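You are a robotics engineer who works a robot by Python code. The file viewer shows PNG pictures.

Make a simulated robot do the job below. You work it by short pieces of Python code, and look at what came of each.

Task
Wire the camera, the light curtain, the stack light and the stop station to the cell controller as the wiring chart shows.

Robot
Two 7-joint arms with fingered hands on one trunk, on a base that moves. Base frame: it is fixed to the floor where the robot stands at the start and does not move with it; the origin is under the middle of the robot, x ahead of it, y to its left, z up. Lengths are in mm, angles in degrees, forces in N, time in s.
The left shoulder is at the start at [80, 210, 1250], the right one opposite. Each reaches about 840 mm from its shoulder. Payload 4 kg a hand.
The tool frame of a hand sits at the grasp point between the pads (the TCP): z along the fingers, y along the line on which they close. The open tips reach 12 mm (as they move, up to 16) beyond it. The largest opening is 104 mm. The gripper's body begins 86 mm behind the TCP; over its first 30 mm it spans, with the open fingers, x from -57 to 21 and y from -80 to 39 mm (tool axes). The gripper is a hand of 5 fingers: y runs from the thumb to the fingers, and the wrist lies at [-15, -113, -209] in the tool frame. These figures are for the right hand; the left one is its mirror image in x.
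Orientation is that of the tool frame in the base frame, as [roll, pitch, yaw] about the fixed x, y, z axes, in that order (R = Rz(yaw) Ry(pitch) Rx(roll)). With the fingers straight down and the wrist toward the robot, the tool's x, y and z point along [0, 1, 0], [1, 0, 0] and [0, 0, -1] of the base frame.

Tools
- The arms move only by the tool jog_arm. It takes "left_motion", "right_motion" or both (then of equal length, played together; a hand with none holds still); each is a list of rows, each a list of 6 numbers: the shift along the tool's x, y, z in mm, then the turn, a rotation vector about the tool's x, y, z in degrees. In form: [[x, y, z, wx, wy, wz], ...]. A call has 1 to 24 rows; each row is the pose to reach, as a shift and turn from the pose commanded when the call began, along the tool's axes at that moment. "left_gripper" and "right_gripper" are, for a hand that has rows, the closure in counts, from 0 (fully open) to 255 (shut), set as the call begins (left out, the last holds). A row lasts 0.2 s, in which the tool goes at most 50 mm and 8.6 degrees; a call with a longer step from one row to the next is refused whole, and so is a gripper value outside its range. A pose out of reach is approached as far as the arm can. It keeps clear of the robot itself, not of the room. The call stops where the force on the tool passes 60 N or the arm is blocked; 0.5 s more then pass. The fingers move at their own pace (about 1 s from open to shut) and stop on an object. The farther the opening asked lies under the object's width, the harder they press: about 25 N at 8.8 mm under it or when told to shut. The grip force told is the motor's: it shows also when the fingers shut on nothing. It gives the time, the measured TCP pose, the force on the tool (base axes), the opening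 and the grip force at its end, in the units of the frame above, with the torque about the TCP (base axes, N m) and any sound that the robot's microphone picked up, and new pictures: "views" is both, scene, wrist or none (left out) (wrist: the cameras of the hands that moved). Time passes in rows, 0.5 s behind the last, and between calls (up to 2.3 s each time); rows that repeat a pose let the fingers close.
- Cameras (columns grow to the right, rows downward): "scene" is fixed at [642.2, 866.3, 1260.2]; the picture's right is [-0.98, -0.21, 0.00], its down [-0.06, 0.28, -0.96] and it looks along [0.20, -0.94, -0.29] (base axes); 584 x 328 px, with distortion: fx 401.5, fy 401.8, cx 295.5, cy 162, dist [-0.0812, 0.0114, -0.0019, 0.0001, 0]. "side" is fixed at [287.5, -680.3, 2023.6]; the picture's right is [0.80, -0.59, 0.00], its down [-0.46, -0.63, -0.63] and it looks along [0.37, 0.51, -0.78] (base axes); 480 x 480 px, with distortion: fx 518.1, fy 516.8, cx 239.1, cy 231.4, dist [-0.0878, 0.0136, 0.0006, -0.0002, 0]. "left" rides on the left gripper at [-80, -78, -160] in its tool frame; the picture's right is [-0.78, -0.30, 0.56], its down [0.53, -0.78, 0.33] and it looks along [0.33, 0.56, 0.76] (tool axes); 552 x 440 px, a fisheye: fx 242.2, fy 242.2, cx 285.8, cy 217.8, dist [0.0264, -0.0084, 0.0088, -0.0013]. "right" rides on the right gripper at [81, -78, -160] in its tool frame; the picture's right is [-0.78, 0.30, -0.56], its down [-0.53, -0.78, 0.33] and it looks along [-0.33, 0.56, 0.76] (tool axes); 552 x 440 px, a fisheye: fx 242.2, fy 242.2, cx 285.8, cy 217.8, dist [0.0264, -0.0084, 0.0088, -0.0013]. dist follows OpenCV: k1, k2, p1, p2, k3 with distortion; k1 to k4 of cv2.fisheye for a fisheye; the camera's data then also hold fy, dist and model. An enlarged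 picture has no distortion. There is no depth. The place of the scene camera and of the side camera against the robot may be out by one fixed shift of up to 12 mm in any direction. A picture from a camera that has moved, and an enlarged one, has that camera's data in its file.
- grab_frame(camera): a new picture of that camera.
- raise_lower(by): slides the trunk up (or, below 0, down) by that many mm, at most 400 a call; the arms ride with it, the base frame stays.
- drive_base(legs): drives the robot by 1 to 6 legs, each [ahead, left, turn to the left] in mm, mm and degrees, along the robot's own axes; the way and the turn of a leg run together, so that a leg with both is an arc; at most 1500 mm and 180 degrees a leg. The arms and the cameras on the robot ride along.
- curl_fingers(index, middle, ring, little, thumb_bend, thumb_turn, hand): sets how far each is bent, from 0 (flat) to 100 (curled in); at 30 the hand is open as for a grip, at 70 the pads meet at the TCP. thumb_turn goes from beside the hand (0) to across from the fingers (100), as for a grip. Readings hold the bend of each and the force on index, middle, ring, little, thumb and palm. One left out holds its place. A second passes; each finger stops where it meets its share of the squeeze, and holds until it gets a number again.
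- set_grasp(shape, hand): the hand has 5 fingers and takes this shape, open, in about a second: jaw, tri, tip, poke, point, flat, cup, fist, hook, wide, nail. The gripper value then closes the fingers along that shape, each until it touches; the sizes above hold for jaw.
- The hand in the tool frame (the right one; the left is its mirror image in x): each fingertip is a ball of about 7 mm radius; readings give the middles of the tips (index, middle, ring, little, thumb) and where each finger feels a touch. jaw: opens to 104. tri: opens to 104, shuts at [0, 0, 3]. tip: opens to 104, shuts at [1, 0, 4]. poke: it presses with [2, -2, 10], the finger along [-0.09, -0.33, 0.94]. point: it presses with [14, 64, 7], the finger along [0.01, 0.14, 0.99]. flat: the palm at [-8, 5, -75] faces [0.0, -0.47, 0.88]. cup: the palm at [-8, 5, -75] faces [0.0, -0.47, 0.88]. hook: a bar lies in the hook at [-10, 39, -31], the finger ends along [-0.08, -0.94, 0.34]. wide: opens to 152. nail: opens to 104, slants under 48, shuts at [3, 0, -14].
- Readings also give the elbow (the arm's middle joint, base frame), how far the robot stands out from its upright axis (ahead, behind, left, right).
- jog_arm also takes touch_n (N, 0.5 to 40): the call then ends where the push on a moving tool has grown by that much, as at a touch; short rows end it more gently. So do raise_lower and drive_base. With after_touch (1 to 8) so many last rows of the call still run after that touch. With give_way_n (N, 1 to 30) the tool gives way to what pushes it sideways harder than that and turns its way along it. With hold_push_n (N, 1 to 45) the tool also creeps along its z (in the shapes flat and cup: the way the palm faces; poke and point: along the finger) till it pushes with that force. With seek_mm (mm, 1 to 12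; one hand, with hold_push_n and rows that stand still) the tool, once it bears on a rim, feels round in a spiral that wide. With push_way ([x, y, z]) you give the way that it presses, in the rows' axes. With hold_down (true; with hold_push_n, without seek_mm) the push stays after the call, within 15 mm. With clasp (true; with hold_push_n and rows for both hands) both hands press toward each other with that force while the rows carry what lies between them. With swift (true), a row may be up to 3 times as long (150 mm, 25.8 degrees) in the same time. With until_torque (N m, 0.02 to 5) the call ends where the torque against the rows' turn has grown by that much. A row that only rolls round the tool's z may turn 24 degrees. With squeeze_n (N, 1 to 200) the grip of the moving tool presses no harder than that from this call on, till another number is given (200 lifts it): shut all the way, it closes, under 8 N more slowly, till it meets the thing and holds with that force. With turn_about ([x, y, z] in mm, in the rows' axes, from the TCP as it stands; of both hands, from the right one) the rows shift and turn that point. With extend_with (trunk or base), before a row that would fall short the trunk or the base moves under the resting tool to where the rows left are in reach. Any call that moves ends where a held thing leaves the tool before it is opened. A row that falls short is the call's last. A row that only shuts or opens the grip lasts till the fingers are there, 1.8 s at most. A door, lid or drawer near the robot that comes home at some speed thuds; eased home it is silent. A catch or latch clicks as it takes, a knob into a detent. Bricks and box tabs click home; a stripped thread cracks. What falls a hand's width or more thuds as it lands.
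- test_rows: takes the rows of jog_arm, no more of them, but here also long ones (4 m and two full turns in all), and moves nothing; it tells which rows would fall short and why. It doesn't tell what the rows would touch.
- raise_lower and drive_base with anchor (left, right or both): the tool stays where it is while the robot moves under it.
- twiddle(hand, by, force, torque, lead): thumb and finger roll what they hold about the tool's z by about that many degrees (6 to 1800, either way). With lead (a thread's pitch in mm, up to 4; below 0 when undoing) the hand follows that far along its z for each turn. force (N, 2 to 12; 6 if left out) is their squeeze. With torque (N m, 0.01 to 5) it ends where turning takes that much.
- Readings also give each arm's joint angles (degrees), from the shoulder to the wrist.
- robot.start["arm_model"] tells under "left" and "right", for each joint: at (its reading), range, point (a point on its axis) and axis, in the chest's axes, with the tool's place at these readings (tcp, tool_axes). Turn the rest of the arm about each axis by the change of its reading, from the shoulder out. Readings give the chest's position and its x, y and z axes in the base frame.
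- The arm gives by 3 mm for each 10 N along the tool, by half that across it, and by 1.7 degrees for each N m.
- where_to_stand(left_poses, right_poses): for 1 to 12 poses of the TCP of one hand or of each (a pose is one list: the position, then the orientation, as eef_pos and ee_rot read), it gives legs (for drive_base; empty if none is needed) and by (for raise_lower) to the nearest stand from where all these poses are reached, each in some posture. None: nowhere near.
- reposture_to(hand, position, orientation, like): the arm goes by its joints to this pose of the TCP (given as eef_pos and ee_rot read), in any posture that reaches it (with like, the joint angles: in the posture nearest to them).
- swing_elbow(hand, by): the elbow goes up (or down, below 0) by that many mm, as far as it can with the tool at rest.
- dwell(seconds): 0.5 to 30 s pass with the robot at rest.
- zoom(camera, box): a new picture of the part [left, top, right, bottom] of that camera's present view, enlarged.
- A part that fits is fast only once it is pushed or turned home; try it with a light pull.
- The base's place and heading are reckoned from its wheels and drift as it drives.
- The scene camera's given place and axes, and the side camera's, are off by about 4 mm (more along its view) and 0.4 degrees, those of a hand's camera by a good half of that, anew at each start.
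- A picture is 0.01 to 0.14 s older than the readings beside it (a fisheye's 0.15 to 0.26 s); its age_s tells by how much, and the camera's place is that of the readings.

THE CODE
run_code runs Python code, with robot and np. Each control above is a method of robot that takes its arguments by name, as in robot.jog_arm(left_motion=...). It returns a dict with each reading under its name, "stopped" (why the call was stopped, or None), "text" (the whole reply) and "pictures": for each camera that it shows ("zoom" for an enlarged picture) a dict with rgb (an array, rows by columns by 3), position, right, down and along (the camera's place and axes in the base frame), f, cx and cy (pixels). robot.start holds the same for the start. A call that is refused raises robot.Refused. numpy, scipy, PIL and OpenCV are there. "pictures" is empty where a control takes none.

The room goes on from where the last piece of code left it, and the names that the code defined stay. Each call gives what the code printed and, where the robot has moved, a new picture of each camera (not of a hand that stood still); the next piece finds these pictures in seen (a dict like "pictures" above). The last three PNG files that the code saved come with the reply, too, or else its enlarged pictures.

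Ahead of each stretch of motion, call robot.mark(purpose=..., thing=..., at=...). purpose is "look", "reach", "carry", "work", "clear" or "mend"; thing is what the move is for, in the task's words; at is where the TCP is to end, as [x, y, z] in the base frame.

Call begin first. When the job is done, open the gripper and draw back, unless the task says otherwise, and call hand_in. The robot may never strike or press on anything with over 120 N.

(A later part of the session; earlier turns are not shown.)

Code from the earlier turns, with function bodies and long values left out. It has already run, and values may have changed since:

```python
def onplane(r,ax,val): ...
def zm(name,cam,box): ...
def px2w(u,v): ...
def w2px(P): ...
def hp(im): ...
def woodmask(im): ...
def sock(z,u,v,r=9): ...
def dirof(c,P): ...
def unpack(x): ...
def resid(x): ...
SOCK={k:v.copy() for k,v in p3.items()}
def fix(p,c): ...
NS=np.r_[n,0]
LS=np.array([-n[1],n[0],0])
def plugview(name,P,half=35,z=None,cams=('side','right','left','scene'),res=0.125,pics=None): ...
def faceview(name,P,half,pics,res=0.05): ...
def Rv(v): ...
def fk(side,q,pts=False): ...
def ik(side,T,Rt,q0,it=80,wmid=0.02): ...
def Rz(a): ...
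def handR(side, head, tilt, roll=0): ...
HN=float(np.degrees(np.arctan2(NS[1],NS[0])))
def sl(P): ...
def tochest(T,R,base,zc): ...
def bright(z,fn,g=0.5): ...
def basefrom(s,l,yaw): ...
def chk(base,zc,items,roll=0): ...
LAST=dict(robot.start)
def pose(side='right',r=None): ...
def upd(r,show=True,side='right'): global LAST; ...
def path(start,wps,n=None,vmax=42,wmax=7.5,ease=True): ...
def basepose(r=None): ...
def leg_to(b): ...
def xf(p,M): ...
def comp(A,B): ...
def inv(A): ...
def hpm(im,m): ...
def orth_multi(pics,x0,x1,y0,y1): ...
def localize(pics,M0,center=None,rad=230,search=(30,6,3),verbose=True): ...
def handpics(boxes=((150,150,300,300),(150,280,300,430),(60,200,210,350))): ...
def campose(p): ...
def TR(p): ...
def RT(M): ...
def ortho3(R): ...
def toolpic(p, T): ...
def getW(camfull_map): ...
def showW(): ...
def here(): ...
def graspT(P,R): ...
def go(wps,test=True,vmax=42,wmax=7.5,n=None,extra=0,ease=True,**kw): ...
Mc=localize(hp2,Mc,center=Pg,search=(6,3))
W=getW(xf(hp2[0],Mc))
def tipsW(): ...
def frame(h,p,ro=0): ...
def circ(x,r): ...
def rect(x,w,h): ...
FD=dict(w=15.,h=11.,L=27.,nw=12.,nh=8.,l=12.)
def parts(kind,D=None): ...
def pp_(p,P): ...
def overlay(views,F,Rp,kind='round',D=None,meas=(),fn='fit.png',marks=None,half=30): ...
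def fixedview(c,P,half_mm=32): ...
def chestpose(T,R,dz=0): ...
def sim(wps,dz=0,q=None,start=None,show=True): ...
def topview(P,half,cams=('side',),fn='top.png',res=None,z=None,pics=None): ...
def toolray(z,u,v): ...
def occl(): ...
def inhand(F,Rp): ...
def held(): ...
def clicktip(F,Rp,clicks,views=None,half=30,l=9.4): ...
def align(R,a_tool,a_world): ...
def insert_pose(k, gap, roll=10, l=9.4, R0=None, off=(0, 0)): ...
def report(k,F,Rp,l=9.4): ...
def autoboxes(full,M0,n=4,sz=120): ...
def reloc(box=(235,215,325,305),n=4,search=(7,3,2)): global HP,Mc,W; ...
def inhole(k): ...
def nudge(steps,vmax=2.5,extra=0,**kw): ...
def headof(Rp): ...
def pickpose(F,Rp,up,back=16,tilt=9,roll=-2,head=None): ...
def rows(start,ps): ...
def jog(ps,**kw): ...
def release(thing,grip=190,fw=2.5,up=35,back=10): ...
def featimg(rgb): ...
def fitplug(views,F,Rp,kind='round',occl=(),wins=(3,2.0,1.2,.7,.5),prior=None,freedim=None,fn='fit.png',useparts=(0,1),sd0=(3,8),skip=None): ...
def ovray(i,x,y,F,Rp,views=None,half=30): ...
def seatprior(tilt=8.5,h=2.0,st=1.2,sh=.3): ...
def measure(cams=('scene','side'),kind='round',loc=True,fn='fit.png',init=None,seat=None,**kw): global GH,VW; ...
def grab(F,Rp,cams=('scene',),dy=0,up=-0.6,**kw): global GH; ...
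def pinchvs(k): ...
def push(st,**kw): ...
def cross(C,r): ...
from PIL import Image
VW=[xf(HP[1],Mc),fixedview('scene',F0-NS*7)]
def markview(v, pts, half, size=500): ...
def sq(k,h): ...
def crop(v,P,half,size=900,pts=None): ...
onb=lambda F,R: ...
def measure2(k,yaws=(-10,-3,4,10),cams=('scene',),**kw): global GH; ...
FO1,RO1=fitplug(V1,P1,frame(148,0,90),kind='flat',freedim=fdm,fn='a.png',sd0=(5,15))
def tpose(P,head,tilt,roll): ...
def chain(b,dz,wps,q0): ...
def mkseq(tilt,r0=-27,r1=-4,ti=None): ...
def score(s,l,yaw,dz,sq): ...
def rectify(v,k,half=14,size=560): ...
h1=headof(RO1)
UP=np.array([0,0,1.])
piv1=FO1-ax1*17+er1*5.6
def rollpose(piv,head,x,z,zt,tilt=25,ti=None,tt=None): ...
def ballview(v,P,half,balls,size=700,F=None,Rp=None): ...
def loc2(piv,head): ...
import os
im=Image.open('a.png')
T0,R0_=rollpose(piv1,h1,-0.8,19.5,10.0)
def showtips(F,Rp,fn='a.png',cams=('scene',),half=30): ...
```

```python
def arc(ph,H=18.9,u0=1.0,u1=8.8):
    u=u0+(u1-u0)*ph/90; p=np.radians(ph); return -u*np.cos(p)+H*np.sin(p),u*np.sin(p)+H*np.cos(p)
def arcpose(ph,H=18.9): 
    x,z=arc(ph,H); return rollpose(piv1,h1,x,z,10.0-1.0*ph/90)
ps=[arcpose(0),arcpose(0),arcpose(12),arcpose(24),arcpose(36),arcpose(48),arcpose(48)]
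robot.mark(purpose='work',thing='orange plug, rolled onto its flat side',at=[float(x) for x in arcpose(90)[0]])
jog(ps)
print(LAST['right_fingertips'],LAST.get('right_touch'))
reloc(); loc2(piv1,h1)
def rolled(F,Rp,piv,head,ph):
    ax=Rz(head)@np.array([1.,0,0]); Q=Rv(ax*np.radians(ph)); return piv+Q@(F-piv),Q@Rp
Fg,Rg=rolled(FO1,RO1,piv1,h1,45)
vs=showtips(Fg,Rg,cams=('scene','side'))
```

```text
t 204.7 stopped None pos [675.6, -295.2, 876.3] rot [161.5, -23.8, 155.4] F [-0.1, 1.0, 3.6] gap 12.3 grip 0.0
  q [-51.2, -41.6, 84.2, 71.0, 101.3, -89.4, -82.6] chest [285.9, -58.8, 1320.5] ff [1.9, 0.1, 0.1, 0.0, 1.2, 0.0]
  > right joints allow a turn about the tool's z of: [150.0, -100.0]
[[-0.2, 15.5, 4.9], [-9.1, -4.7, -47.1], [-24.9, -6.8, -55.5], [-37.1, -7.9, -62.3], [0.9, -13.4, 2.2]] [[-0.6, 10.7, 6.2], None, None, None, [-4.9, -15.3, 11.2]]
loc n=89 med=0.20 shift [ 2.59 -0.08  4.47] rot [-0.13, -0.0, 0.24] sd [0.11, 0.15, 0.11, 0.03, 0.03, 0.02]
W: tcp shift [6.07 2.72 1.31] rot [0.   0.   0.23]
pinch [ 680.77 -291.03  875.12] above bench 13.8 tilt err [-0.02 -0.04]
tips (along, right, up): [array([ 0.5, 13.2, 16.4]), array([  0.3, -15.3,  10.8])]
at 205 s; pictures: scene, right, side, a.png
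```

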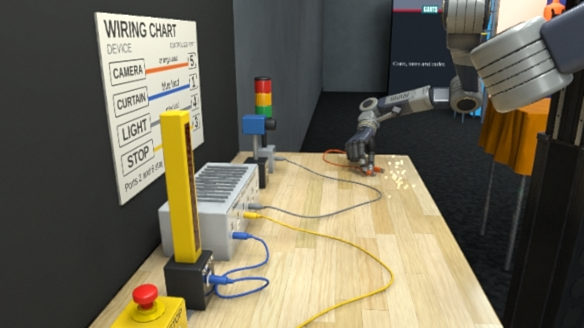

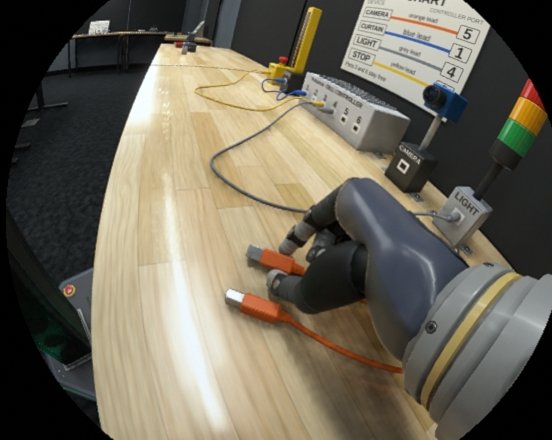

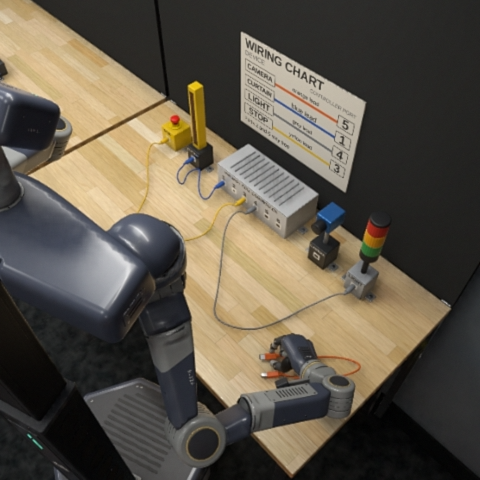

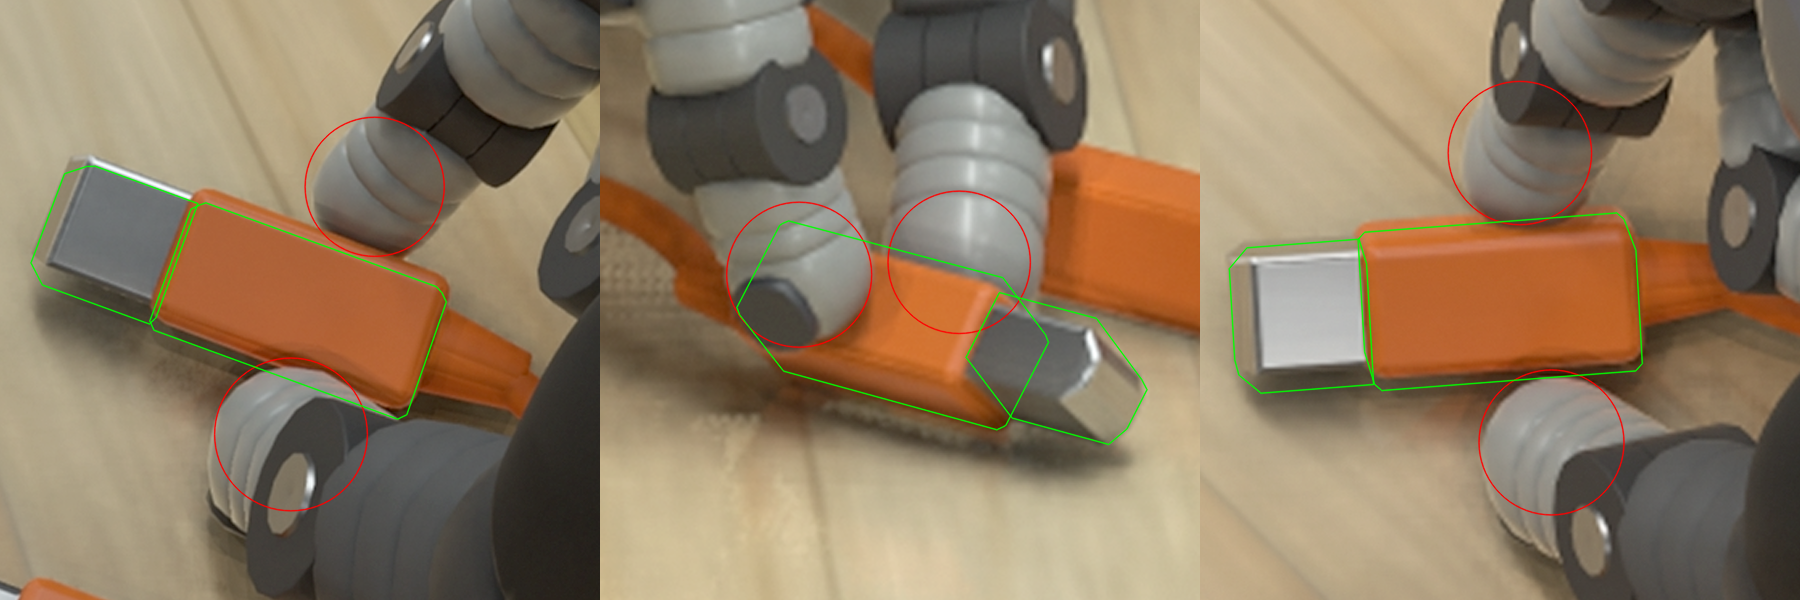

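```python
def arcpose(ph,H=18.9): 
    x,z=arc(ph,H,u1=9.5); return rollpose(piv1,h1,x,z,10.9)
jog([arcpose(60),arcpose(72),arcpose(82,19.2),arcpose(90,19.8),arcpose(90,19.8)])
print(LAST['right_fingertips'],LAST.get('right_touch'))
reloc(); loc2(piv1,h1)
Fg,Rg=rolled(FO1,RO1,piv1,h1,89)
vs=showtips(Fg,Rg,cams=('scene','side'))
F,Rp=fitplug(vs,Fg,Rg,kind='flat',occl=occl(),fn='b.png',sd0=(4,15))
```

```text
t 206.2 stopped None pos [680.1, -286.9, 873.2] rot [-178.7, -25.1, 147.1] F [-0.3, -0.3, -0.4] gap 12.5 grip 0.0
  q [-56.1, -46.5, 78.9, 81.7, 90.4, -81.3, -62.2] chest [286.2, -59.2, 1320.0] ff [0.7, 0.1, 0.0, 0.0, 0.3, 0.0]
  > right joints allow a turn about the tool's z of: [130.0, -120.0]
[[0.7, 12.8, 3.5], [-9.1, -4.7, -47.1], [-24.9, -6.8, -55.5], [-37.1, -7.9, -62.3], [-0.2, -15.0, 3.6]] [[-3.5, 11.1, 8.1], None, None, None, [0.4, -6.8, 2.1]]
loc n=121 med=0.27 shift [4.86 2.09 2.98] rot [-0.27, 0.04, 0.25] sd [0.1, 0.12, 0.11, 0.03, 0.02, 0.01]
W: tcp shift [5.85 2.55 0.55] rot [0.   0.   0.31]
pinch [ 684.61 -283.58  871.16] above bench 9.8 tilt err [-0.16  0.01]
tips (along, right, up): [array([ 1.4, 19. ,  9.3]), array([ 0.6, -8.8,  9.4])]
fit F [ 669.66 -275.65  867.5 ] head 149.4 pitch -1.5 roll 176.3 n [108, 84, 109] sd [0.07 0.06 0.05 0.62 0.43 0.29] {}
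at 206 s; pictures: scene, right, side, a.png, b.png
```

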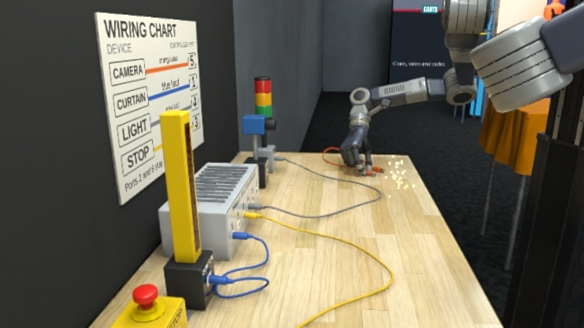

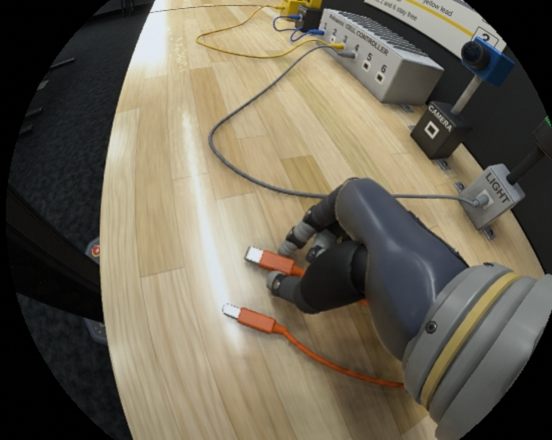

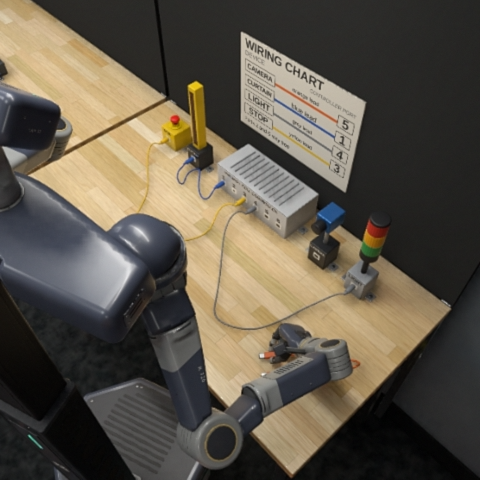

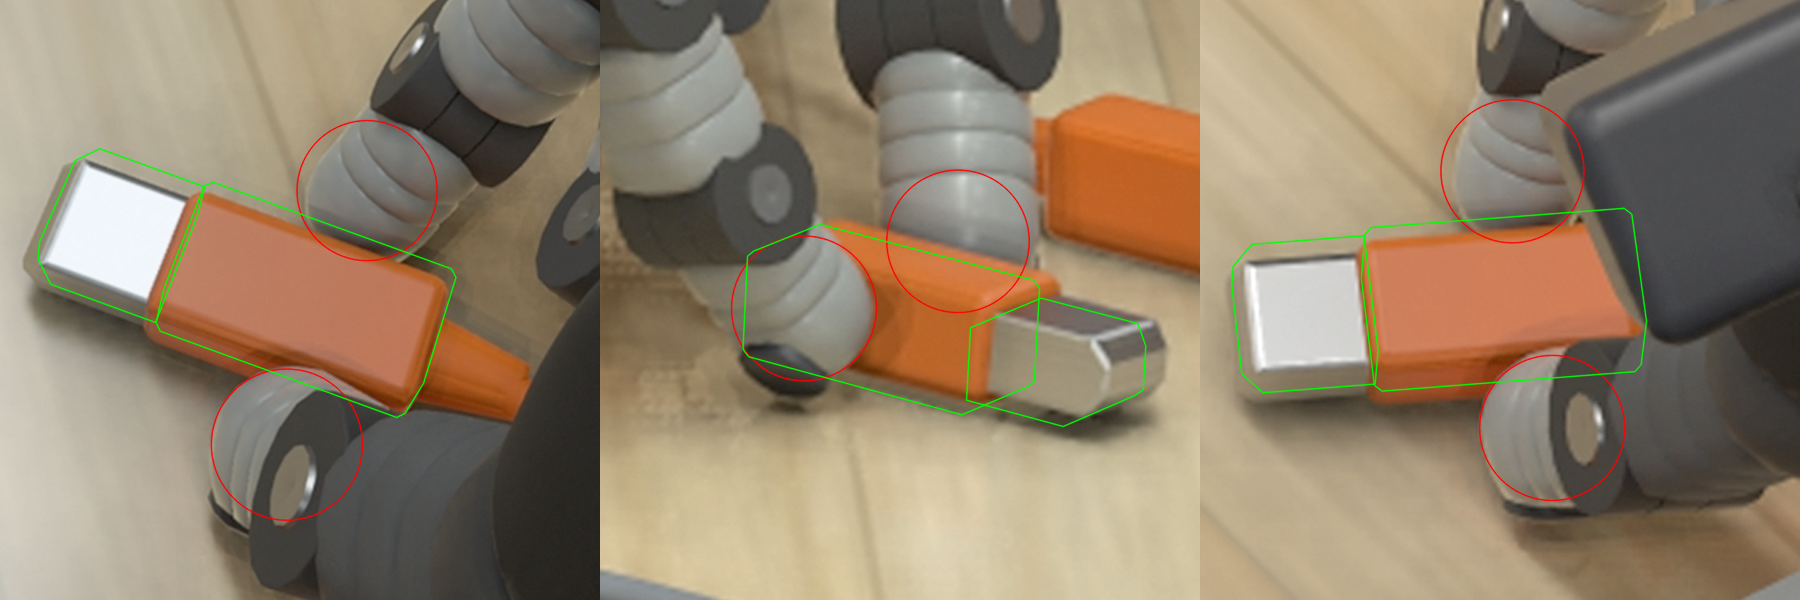

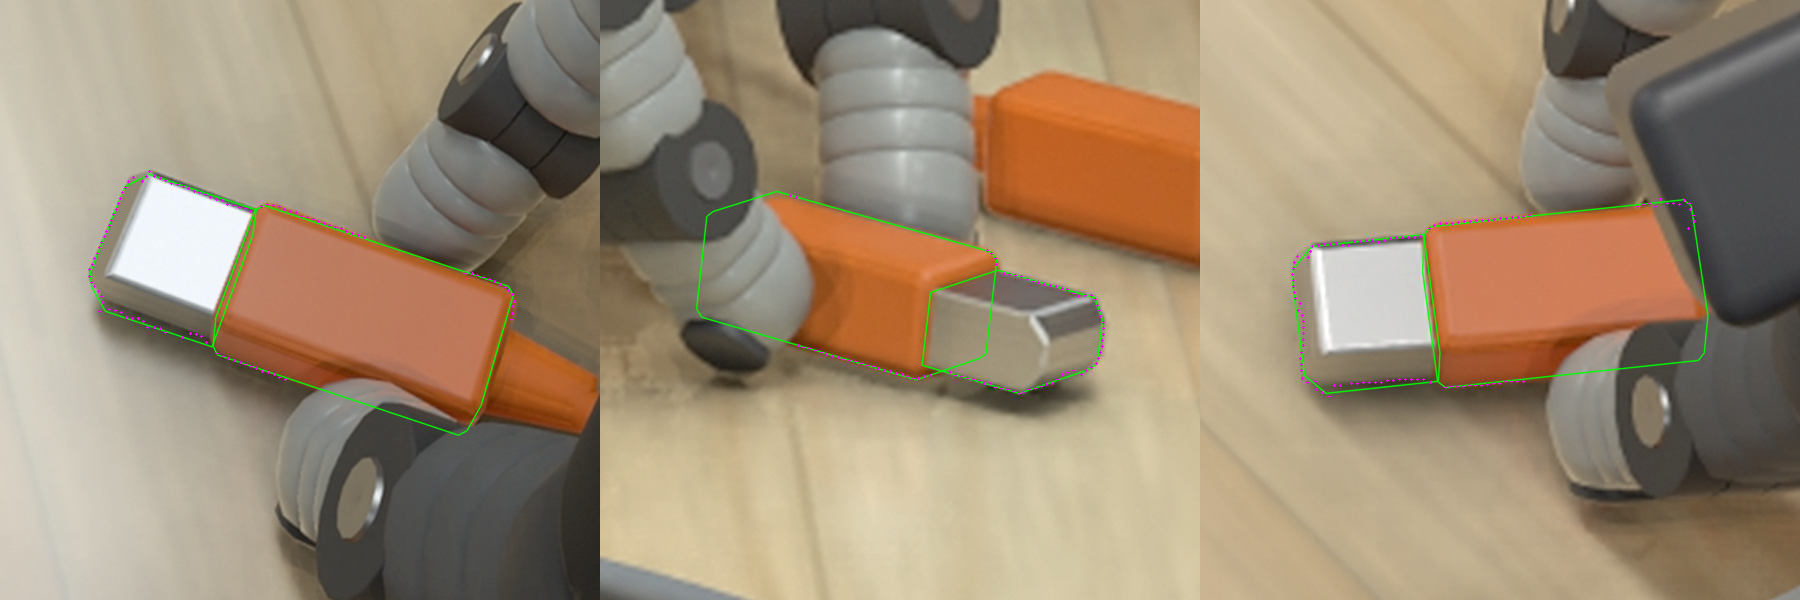

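```python
T,R=here(); robot.mark(purpose='reach',thing='orange lead, first plug',at=[float(x) for x in T])
GH=inhand(F,Rp)
jog([(T-UP*0.5,R)]*3,right_gripper=255,squeeze_n=10)
print(LAST['right_fingertips'],LAST.get('right_touch'))
def mflat(cams=('scene',),fn='a.png',loc=True,**kw):
    global GH,VW
    if loc: reloc()
    F,Rp=kw.pop('init',None) or held()
    VW=[xf(zm('t','right',(228,215,318,305)),Mc)]+[fixedview(c,F-Rp[:,0]*5) for c in cams]
    kw.setdefault('sd0',(4,12))
    F,Rp=fitplug(VW,F,Rp,kind='flat',occl=occl(),fn=fn,**kw); GH=inhand(F,Rp)
    print('   roll in hand %.1f'%(((np.degrees(np.arctan2(-GH[1][2,1],-GH[1][1,1]))+90)%180)-90))
    return F,Rp
F,Rp=mflat(cams=('scene','side'))
```

```text
in hand: F [14.  -1.1 13.5] axis tilt 26.7 yaw -1.6 grip behind front 16.8 axis off tips [-1.2  0.4  2.4]
t 207.3 stopped None pos [680.2, -286.7, 873.0] rot [-178.8, -25.1, 147.1] F [0.2, -0.1, 0.0] gap 12.2 grip 4.8
  q [-56.1, -46.5, 78.9, 81.7, 90.4, -81.3, -62.3] chest [286.3, -59.1, 1320.0] ff [4.3, 0.1, 0.0, 0.1, 4.4, 0.0]
  > right joints allow a turn about the tool's z of: [130.0, -120.0]
[[0.5, 12.3, 3.7], [-8.9, -2.7, -52.9], [-24.9, -6.9, -61.1], [-35.8, -8.4, -66.1], [-0.1, -12.6, 3.9]] [[0.5, 7.7, 4.1], None, None, None, [0.8, -6.6, 2.6]]
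loc n=123 med=0.30 shift [4.39 1.88 2.72] rot [-0.23, -0.0, 0.21] sd [0.11, 0.11, 0.12, 0.03, 0.02, 0.01]
W: tcp shift [5.54 2.44 0.45] rot [0.  0.  0.3]
pinch [ 684.41 -283.48  870.86] above bench 9.5 tilt err [-0.13 -0.  ]
fit F [ 669.26 -275.55  868.27] head 150.7 pitch -0.3 roll 178.5 n [107, 84, 106] sd [0.06 0.06 0.05 0.73 0.43 0.34] {}
in hand: F [14.6 -1.3 12.6] axis tilt 25.4 yaw -3.0 grip behind front 16.8 axis off tips [-0.8 -0.3  1.6]
   roll in hand -1.2
at 207 s; pictures: scene, side, a.png
```

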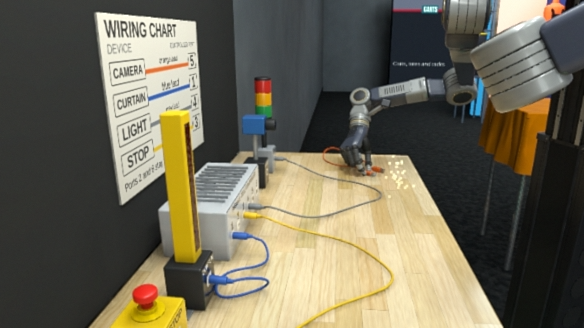

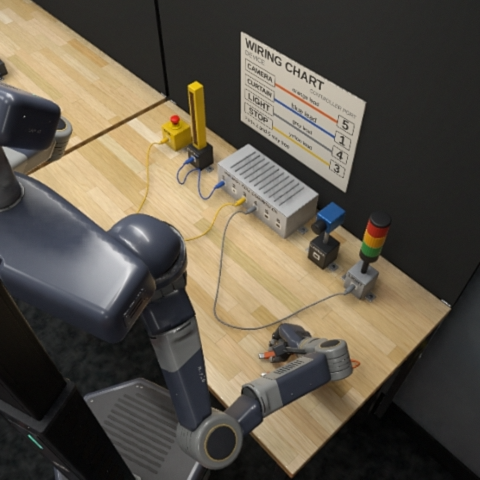

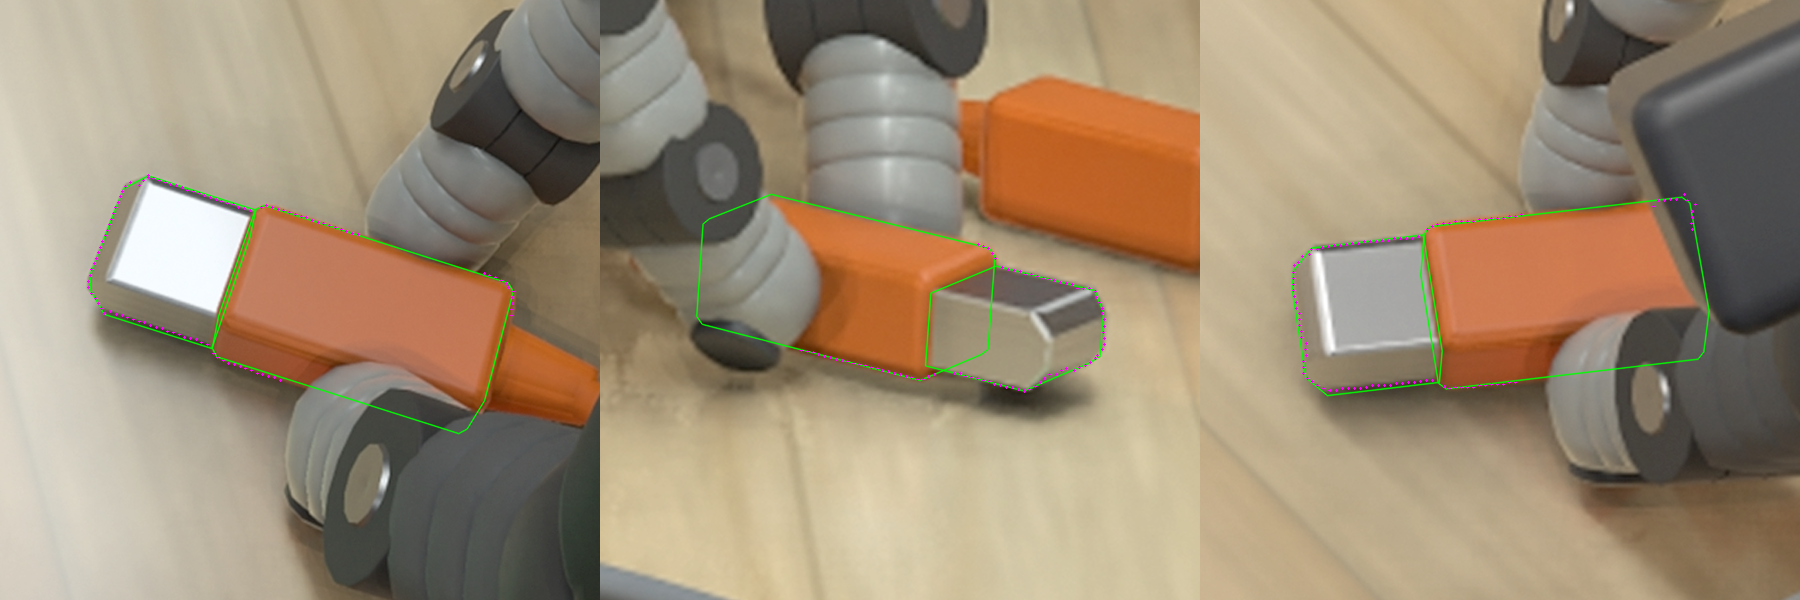

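```python
def insflat(k,gap,R0=None,off=(0,0),l=None):
    l=FD['l'] if l is None else l
    Rs=frame(HN,0,0); A=[Rs@GH[1].T, frame(HN,0,180)@GH[1].T]; R=min(A,key=lambda a:a[2,2])
    return SOCK[k]+LS*off[0]+[0,0,off[1]]-NS*(gap+l)-R@GH[0],R
Ti,Ri=insflat('cam',25)
robot.mark(purpose='carry',thing='orange lead, first plug to the camera',at=[float(x) for x in Ti])
T,R=here()
jog([(T+UP*z,R) for z in (0.5,3,8,16,26)]+[(T+UP*36+[4,3,0],Rz(-3)@R)])
print(LAST['right_fingertips'],LAST.get('right_touch'))
F,Rp=mflat(cams=('scene','side'))
```

```text
t 208.9 stopped None pos [684.5, -283.3, 907.5] rot [-178.7, -25.0, 144.1] F [-1.4, -0.5, -0.7] gap 12.3 grip 4.2
  q [-54.4, -48.5, 80.8, 88.0, 91.3, -82.4, -55.3] chest [286.1, -59.1, 1320.0] ff [4.2, 0.0, 0.0, 0.0, 4.1, 0.1]
  > right joints allow a turn about the tool's z of: [120.0, -130.0]
[[0.5, 12.3, 3.7], [-8.3, -2.7, -56.8], [-25.0, -5.0, -63.0], [-37.2, -6.4, -69.0], [-0.1, -12.6, 3.9]] [[1.1, 7.4, 3.8], None, None, None, [1.1, -7.3, 2.6]]
loc n=139 med=0.24 shift [3.48 0.74 0.28] rot [-0.13, -0.06, 1.27] sd [0.1, 0.14, 0.11, 0.03, 0.02, 0.01]
W: tcp shift [ 4.49  0.73 -1.33] rot [0.   0.   1.22]
pinch [ 687.69 -281.75  903.58] above bench 42.2 tilt err [-0.05  0.01]
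fit F [ 673.25 -273.22  901.27] head 142.0 pitch -11.5 roll 179.7 n [97, 67, 36] sd [0.1  0.09 0.09 1.04 0.95 0.61] {}
in hand: F [14.5 -1.  12.2] axis tilt 36.3 yaw 5.0 grip behind front 16.4 axis off tips [ 1.1 -2.  -1.3]
   roll in hand -3.0
at 209 s; pictures: scene, right, side, a.png
```

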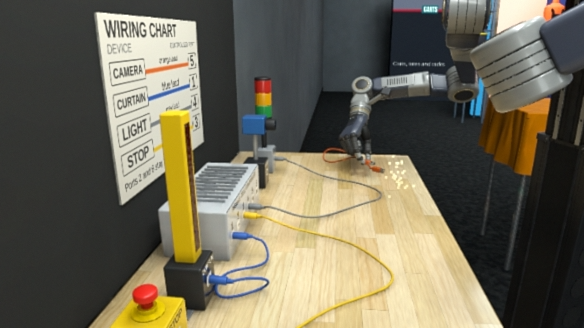

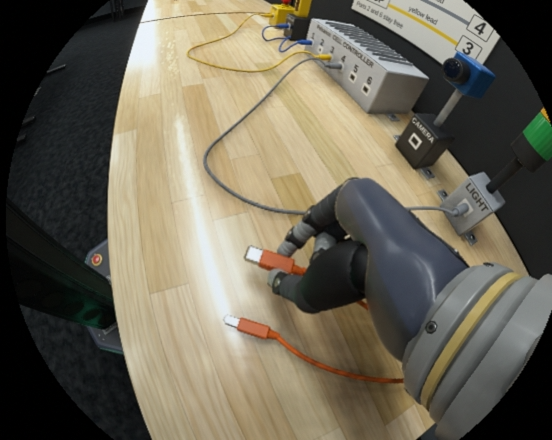

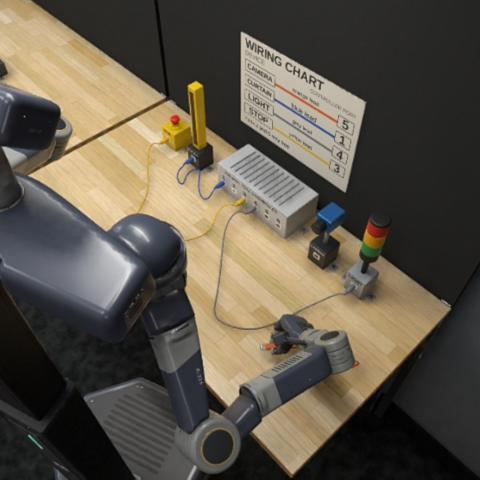

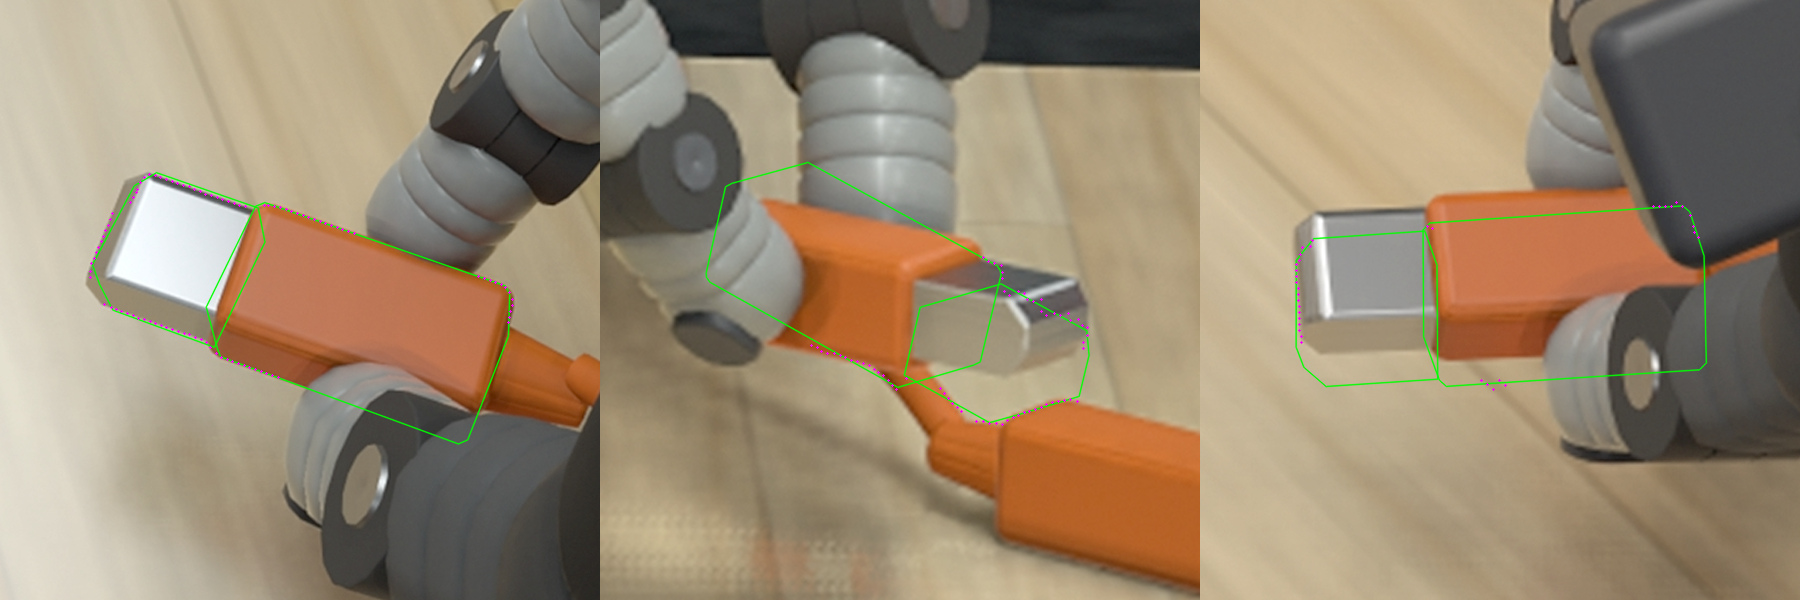

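```python
GH=(np.array([14.6,-1.3,12.6]),None); GH=(GH[0],(lambda R:R)(handR('right',147.4,25.1,1.2).T@frame(150.7,-0.3,178.5)))
W=(Rz(0.3),W[0]@pose()[0]+W[1]+[1,1.7,1.8]-Rz(0.3)@pose()[0])
Ti,Ri=insflat('cam',30)
wps=[tpose([745,-245,925],100,25,0),tpose([810,-180,920],45,25,0),(Ti-NS*35+UP*3,Ri),(Ti,Ri)]
o=sim(wps)
go(wps[:1],vmax=25,wmax=7,extra=1,right_gripper=255,squeeze_n=12)
print(LAST['right_fingertips'],LAST.get('right_touch'))
F,Rp=mflat(cams=('scene',))
```

```text
20 end [-13  17  20  82 -46 -88 115   0   0] min [-53 -43   5  82 -46 -92 -52] max [ -1  17  85 116  86 -55 117   0   0]
t 210.8 stopped None pos [740.0, -249.2, 928.5] rot [179.8, -24.9, 99.7] F [-1.0, 0.7, 0.5] gap 12.1 grip 5.5
  q [-32.8, -38.7, 69.0, 107.2, 67.6, -59.5, -12.4] chest [287.0, -59.6, 1319.2] ff [4.4, 0.0, 0.1, 0.1, 4.3, 0.0]
  > right joints allow a turn about the tool's z of: [250.0, -170.0]
  rows 8 err [0.  0.  1.4] [-0.1 -0.2 -0.1]
[[0.5, 12.3, 3.7], [-7.9, -1.6, -56.5], [-25.0, -5.0, -63.0], [-37.2, -6.4, -69.0], [-0.1, -12.6, 3.9]] [[1.1, 6.9, 3.9], None, None, None, [1.3, -6.4, 3.4]]
loc n=170 med=0.22 shift [4.55 2.46 4.15] rot [-0.02, 0.12, 0.18] sd [0.07, 0.12, 0.06, 0.02, 0.01, 0.01]
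W: tcp shift [6.18 2.57 0.76] rot [0.   0.   0.32]
pinch [ 745.92 -245.12  926.67] above bench 65.3 tilt err [-0.    0.07]
fit F [ 741.97 -228.46  924.1 ] head 101.7 pitch 1.5 roll 178.9 n [107, 51] sd [0.07 0.11 0.08 0.35 1.17 0.34] {}
in hand: F [14.7 -1.  12.5] axis tilt 23.3 yaw -1.9 grip behind front 16.8 axis off tips [-0.9 -0.4  2.1]
   roll in hand -0.1
at 211 s; pictures: scene, right, side, a.png
```

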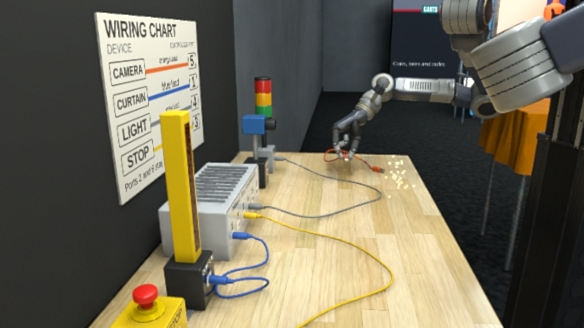

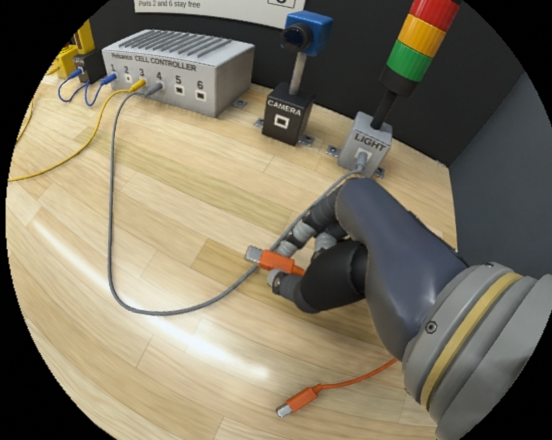

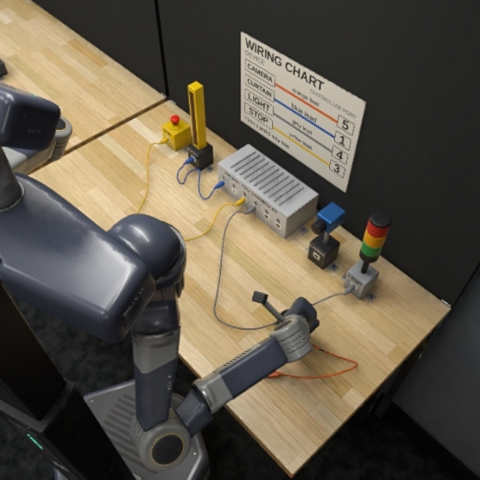

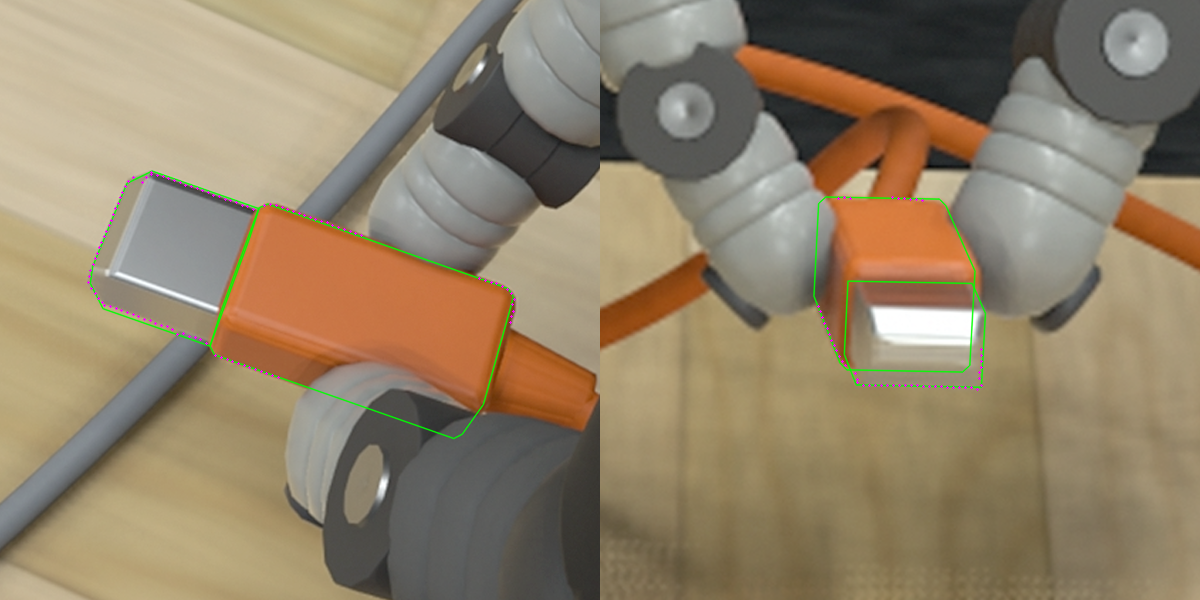

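```python
Ti,Ri=insflat('cam',25)
go([tpose([810,-180,920],45,24,0),(Ti-NS*35+UP*3,Ri),(Ti,Ri)],vmax=25,wmax=7,extra=2)
print(LAST['right_fingertips'],LAST.get('right_touch'))
def repflat(k,F,Rp):
    report(k,F,Rp,l=FD['l']); y=Rp[:,1]*np.sign(Rp[:,1]@LS); print('   roll vs socket %.1f'%np.degrees(np.arcsin(y[2]))); pinchvs(k)
F,Rp=mflat(cams=('scene','side')); repflat('cam',F,Rp)
```

```text
t 215.0 stopped None pos [887.5, -150.3, 904.8] rot [-178.9, -23.1, 3.7] F [-0.5, 0.4, 0.0] gap 12.2 grip 5.6
  q [-8.3, 17.8, 13.3, 81.7, -45.1, -90.3, 113.2] chest [288.7, -59.1, 1319.5] ff [4.4, 0.1, 0.1, 0.0, 4.3, 0.0]
  > right joints allow a turn about the tool's z of: [140.0, -80.0]
  rows 18 err [ 0.   1.5 -1.6] [0.1 0.2 0. ]
[[0.5, 12.3, 3.7], [-7.9, -2.0, -58.1], [-25.0, -5.0, -63.0], [-36.7, -6.1, -70.0], [1.1, -13.1, 3.5]] [[0.9, 7.4, 3.7], None, None, None, [0.7, -7.4, 3.2]]
loc n=71 med=0.22 shift [6.83 1.   4.82] rot [0.05, 0.13, 0.27] sd [0.22, 0.27, 0.12, 0.03, 0.05, 0.01]
W: tcp shift [5.43 0.66 1.27] rot [0.   0.   0.37]
pinch [ 894.37 -149.48  903.42] above bench 42.1 tilt err [ 0.06 -0.01]
fit F [ 911.51 -147.14  900.12] head 5.1 pitch -0.6 roll -178.9 n [108, 96, 84] sd [0.07 0.08 0.07 0.82 0.38 0.37] {}
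in hand: F [14.9 -0.9 12.8] axis tilt 23.7 yaw -0.6 grip behind front 16.6 axis off tips [-1.1 -0.4  2.6]
   roll in hand 0.3
tip vs cam: depth -25.08  left -1.56  up -1.47 | yaw -1.1 pitch -0.6
   roll vs socket 1.1
tips vs cam: index s,l,z [-55.6 -14.1   1.2] thumb [-54.4  11.3   2. ] mid [-55.   -1.4   1.6]
at 215 s; pictures: scene, right, side, a.png
```

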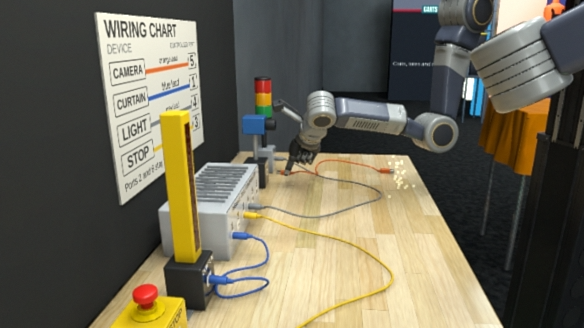

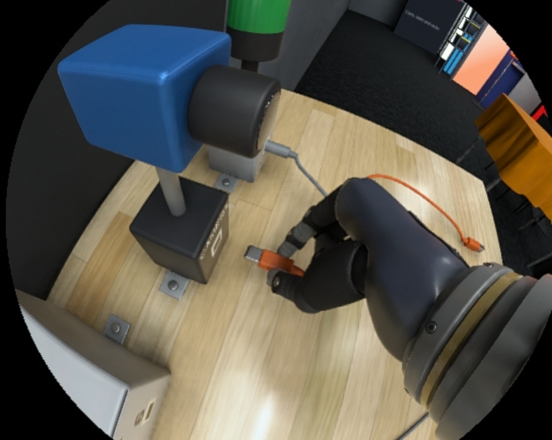

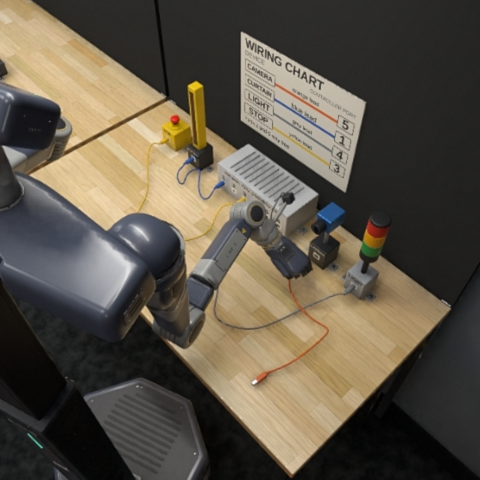

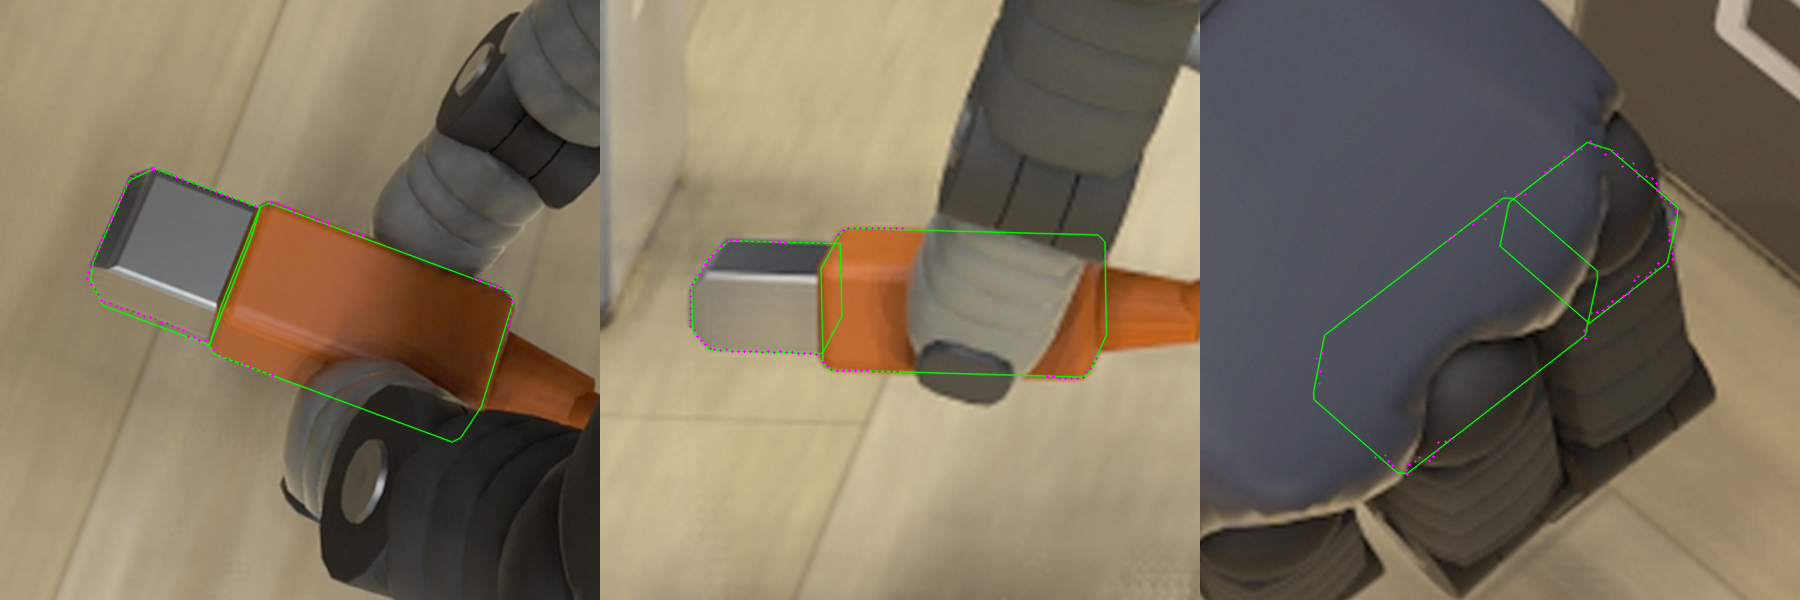

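```python
F,Rp=mflat(cams=('scene',),loc=False); repflat('cam',F,Rp)
im0=rectify(xf(zm('b','right',(195,225,240,270)),Mc),'cam')
Ti,Ri=insflat('cam',3)
go([(Ti-NS*9,Ri),(Ti,Ri)],vmax=7,wmax=3,extra=2)
F,Rp=mflat(cams=('scene',)); repflat('cam',F,Rp)
v=xf(zm('b','right',(215,225,275,285)),Mc)
Image.fromarray(np.hstack([im0,rectify(v,'cam'),ballview(v,SOCK['cam'],20,[],size=560,F=F,Rp=Rp)])).save('b.png')
```

```text
fit F [ 911.54 -147.11  900.19] head 5.3 pitch -0.3 roll -178.5 n [106, 96] sd [0.07 0.09 0.08 0.82 0.4  0.45] {}
in hand: F [14.9 -1.  12.8] axis tilt 23.4 yaw -0.8 grip behind front 16.6 axis off tips [-1.1 -0.3  2.6]
   roll in hand 0.7
tip vs cam: depth -25.05  left -1.50  up -1.34 | yaw -0.9 pitch -0.3
   roll vs socket 1.5
tips vs cam: index s,l,z [-55.6 -14.1   1.2] thumb [-54.4  11.3   2. ] mid [-55.   -1.4   1.6]
t 216.3 stopped None pos [910.9, -148.1, 906.5] rot [179.5, -23.3, 5.0] F [0.5, 0.0, 0.5] gap 8.8 grip 5.9
  q [-6.8, 21.7, 13.1, 76.3, -47.2, -88.3, 112.7] chest [288.8, -59.1, 1319.5] ff [4.7, 0.1, 0.1, 0.1, 4.7, 0.1]
  > right joints allow a turn about the tool's z of: [120.0, -80.0]
  rows 6 err [ 1.6 -1.2  0.5] [-0.   0.2 -0.2]
loc n=51 med=0.22 shift [7.71 2.45 3.29] rot [0.07, 0.19, 0.2] sd [0.47, 0.45, 0.3, 0.08, 0.12, 0.02]
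W: tcp shift [4.78 0.7  0.56] rot [0.   0.   0.21]
pinch [ 917.14 -147.29  904.42] above bench 43.1 tilt err [-0.05  0.1 ]
fit F [ 934.19 -144.53  900.18] head 6.5 pitch -0.7 roll 178.9 n [108, 99] sd [0.07 0.09 0.08 0.86 0.38 0.45] {}
in hand: F [14.5 -1.3 13.7] axis tilt 24.0 yaw -1.7 grip behind front 16.6 axis off tips [-1.5 -0.4  3.4]
   roll in hand 0.1
tip vs cam: depth -2.25  left -1.08  up -1.44 | yaw 0.4 pitch -0.7
   roll vs socket -1.1
tips vs cam: index s,l,z [-32.6 -14.4   2.5] thumb [-31.6  11.    2.7] mid [-32.1  -1.7   2.6]
at 216 s; pictures: scene, right, side, a.png, b.png
```

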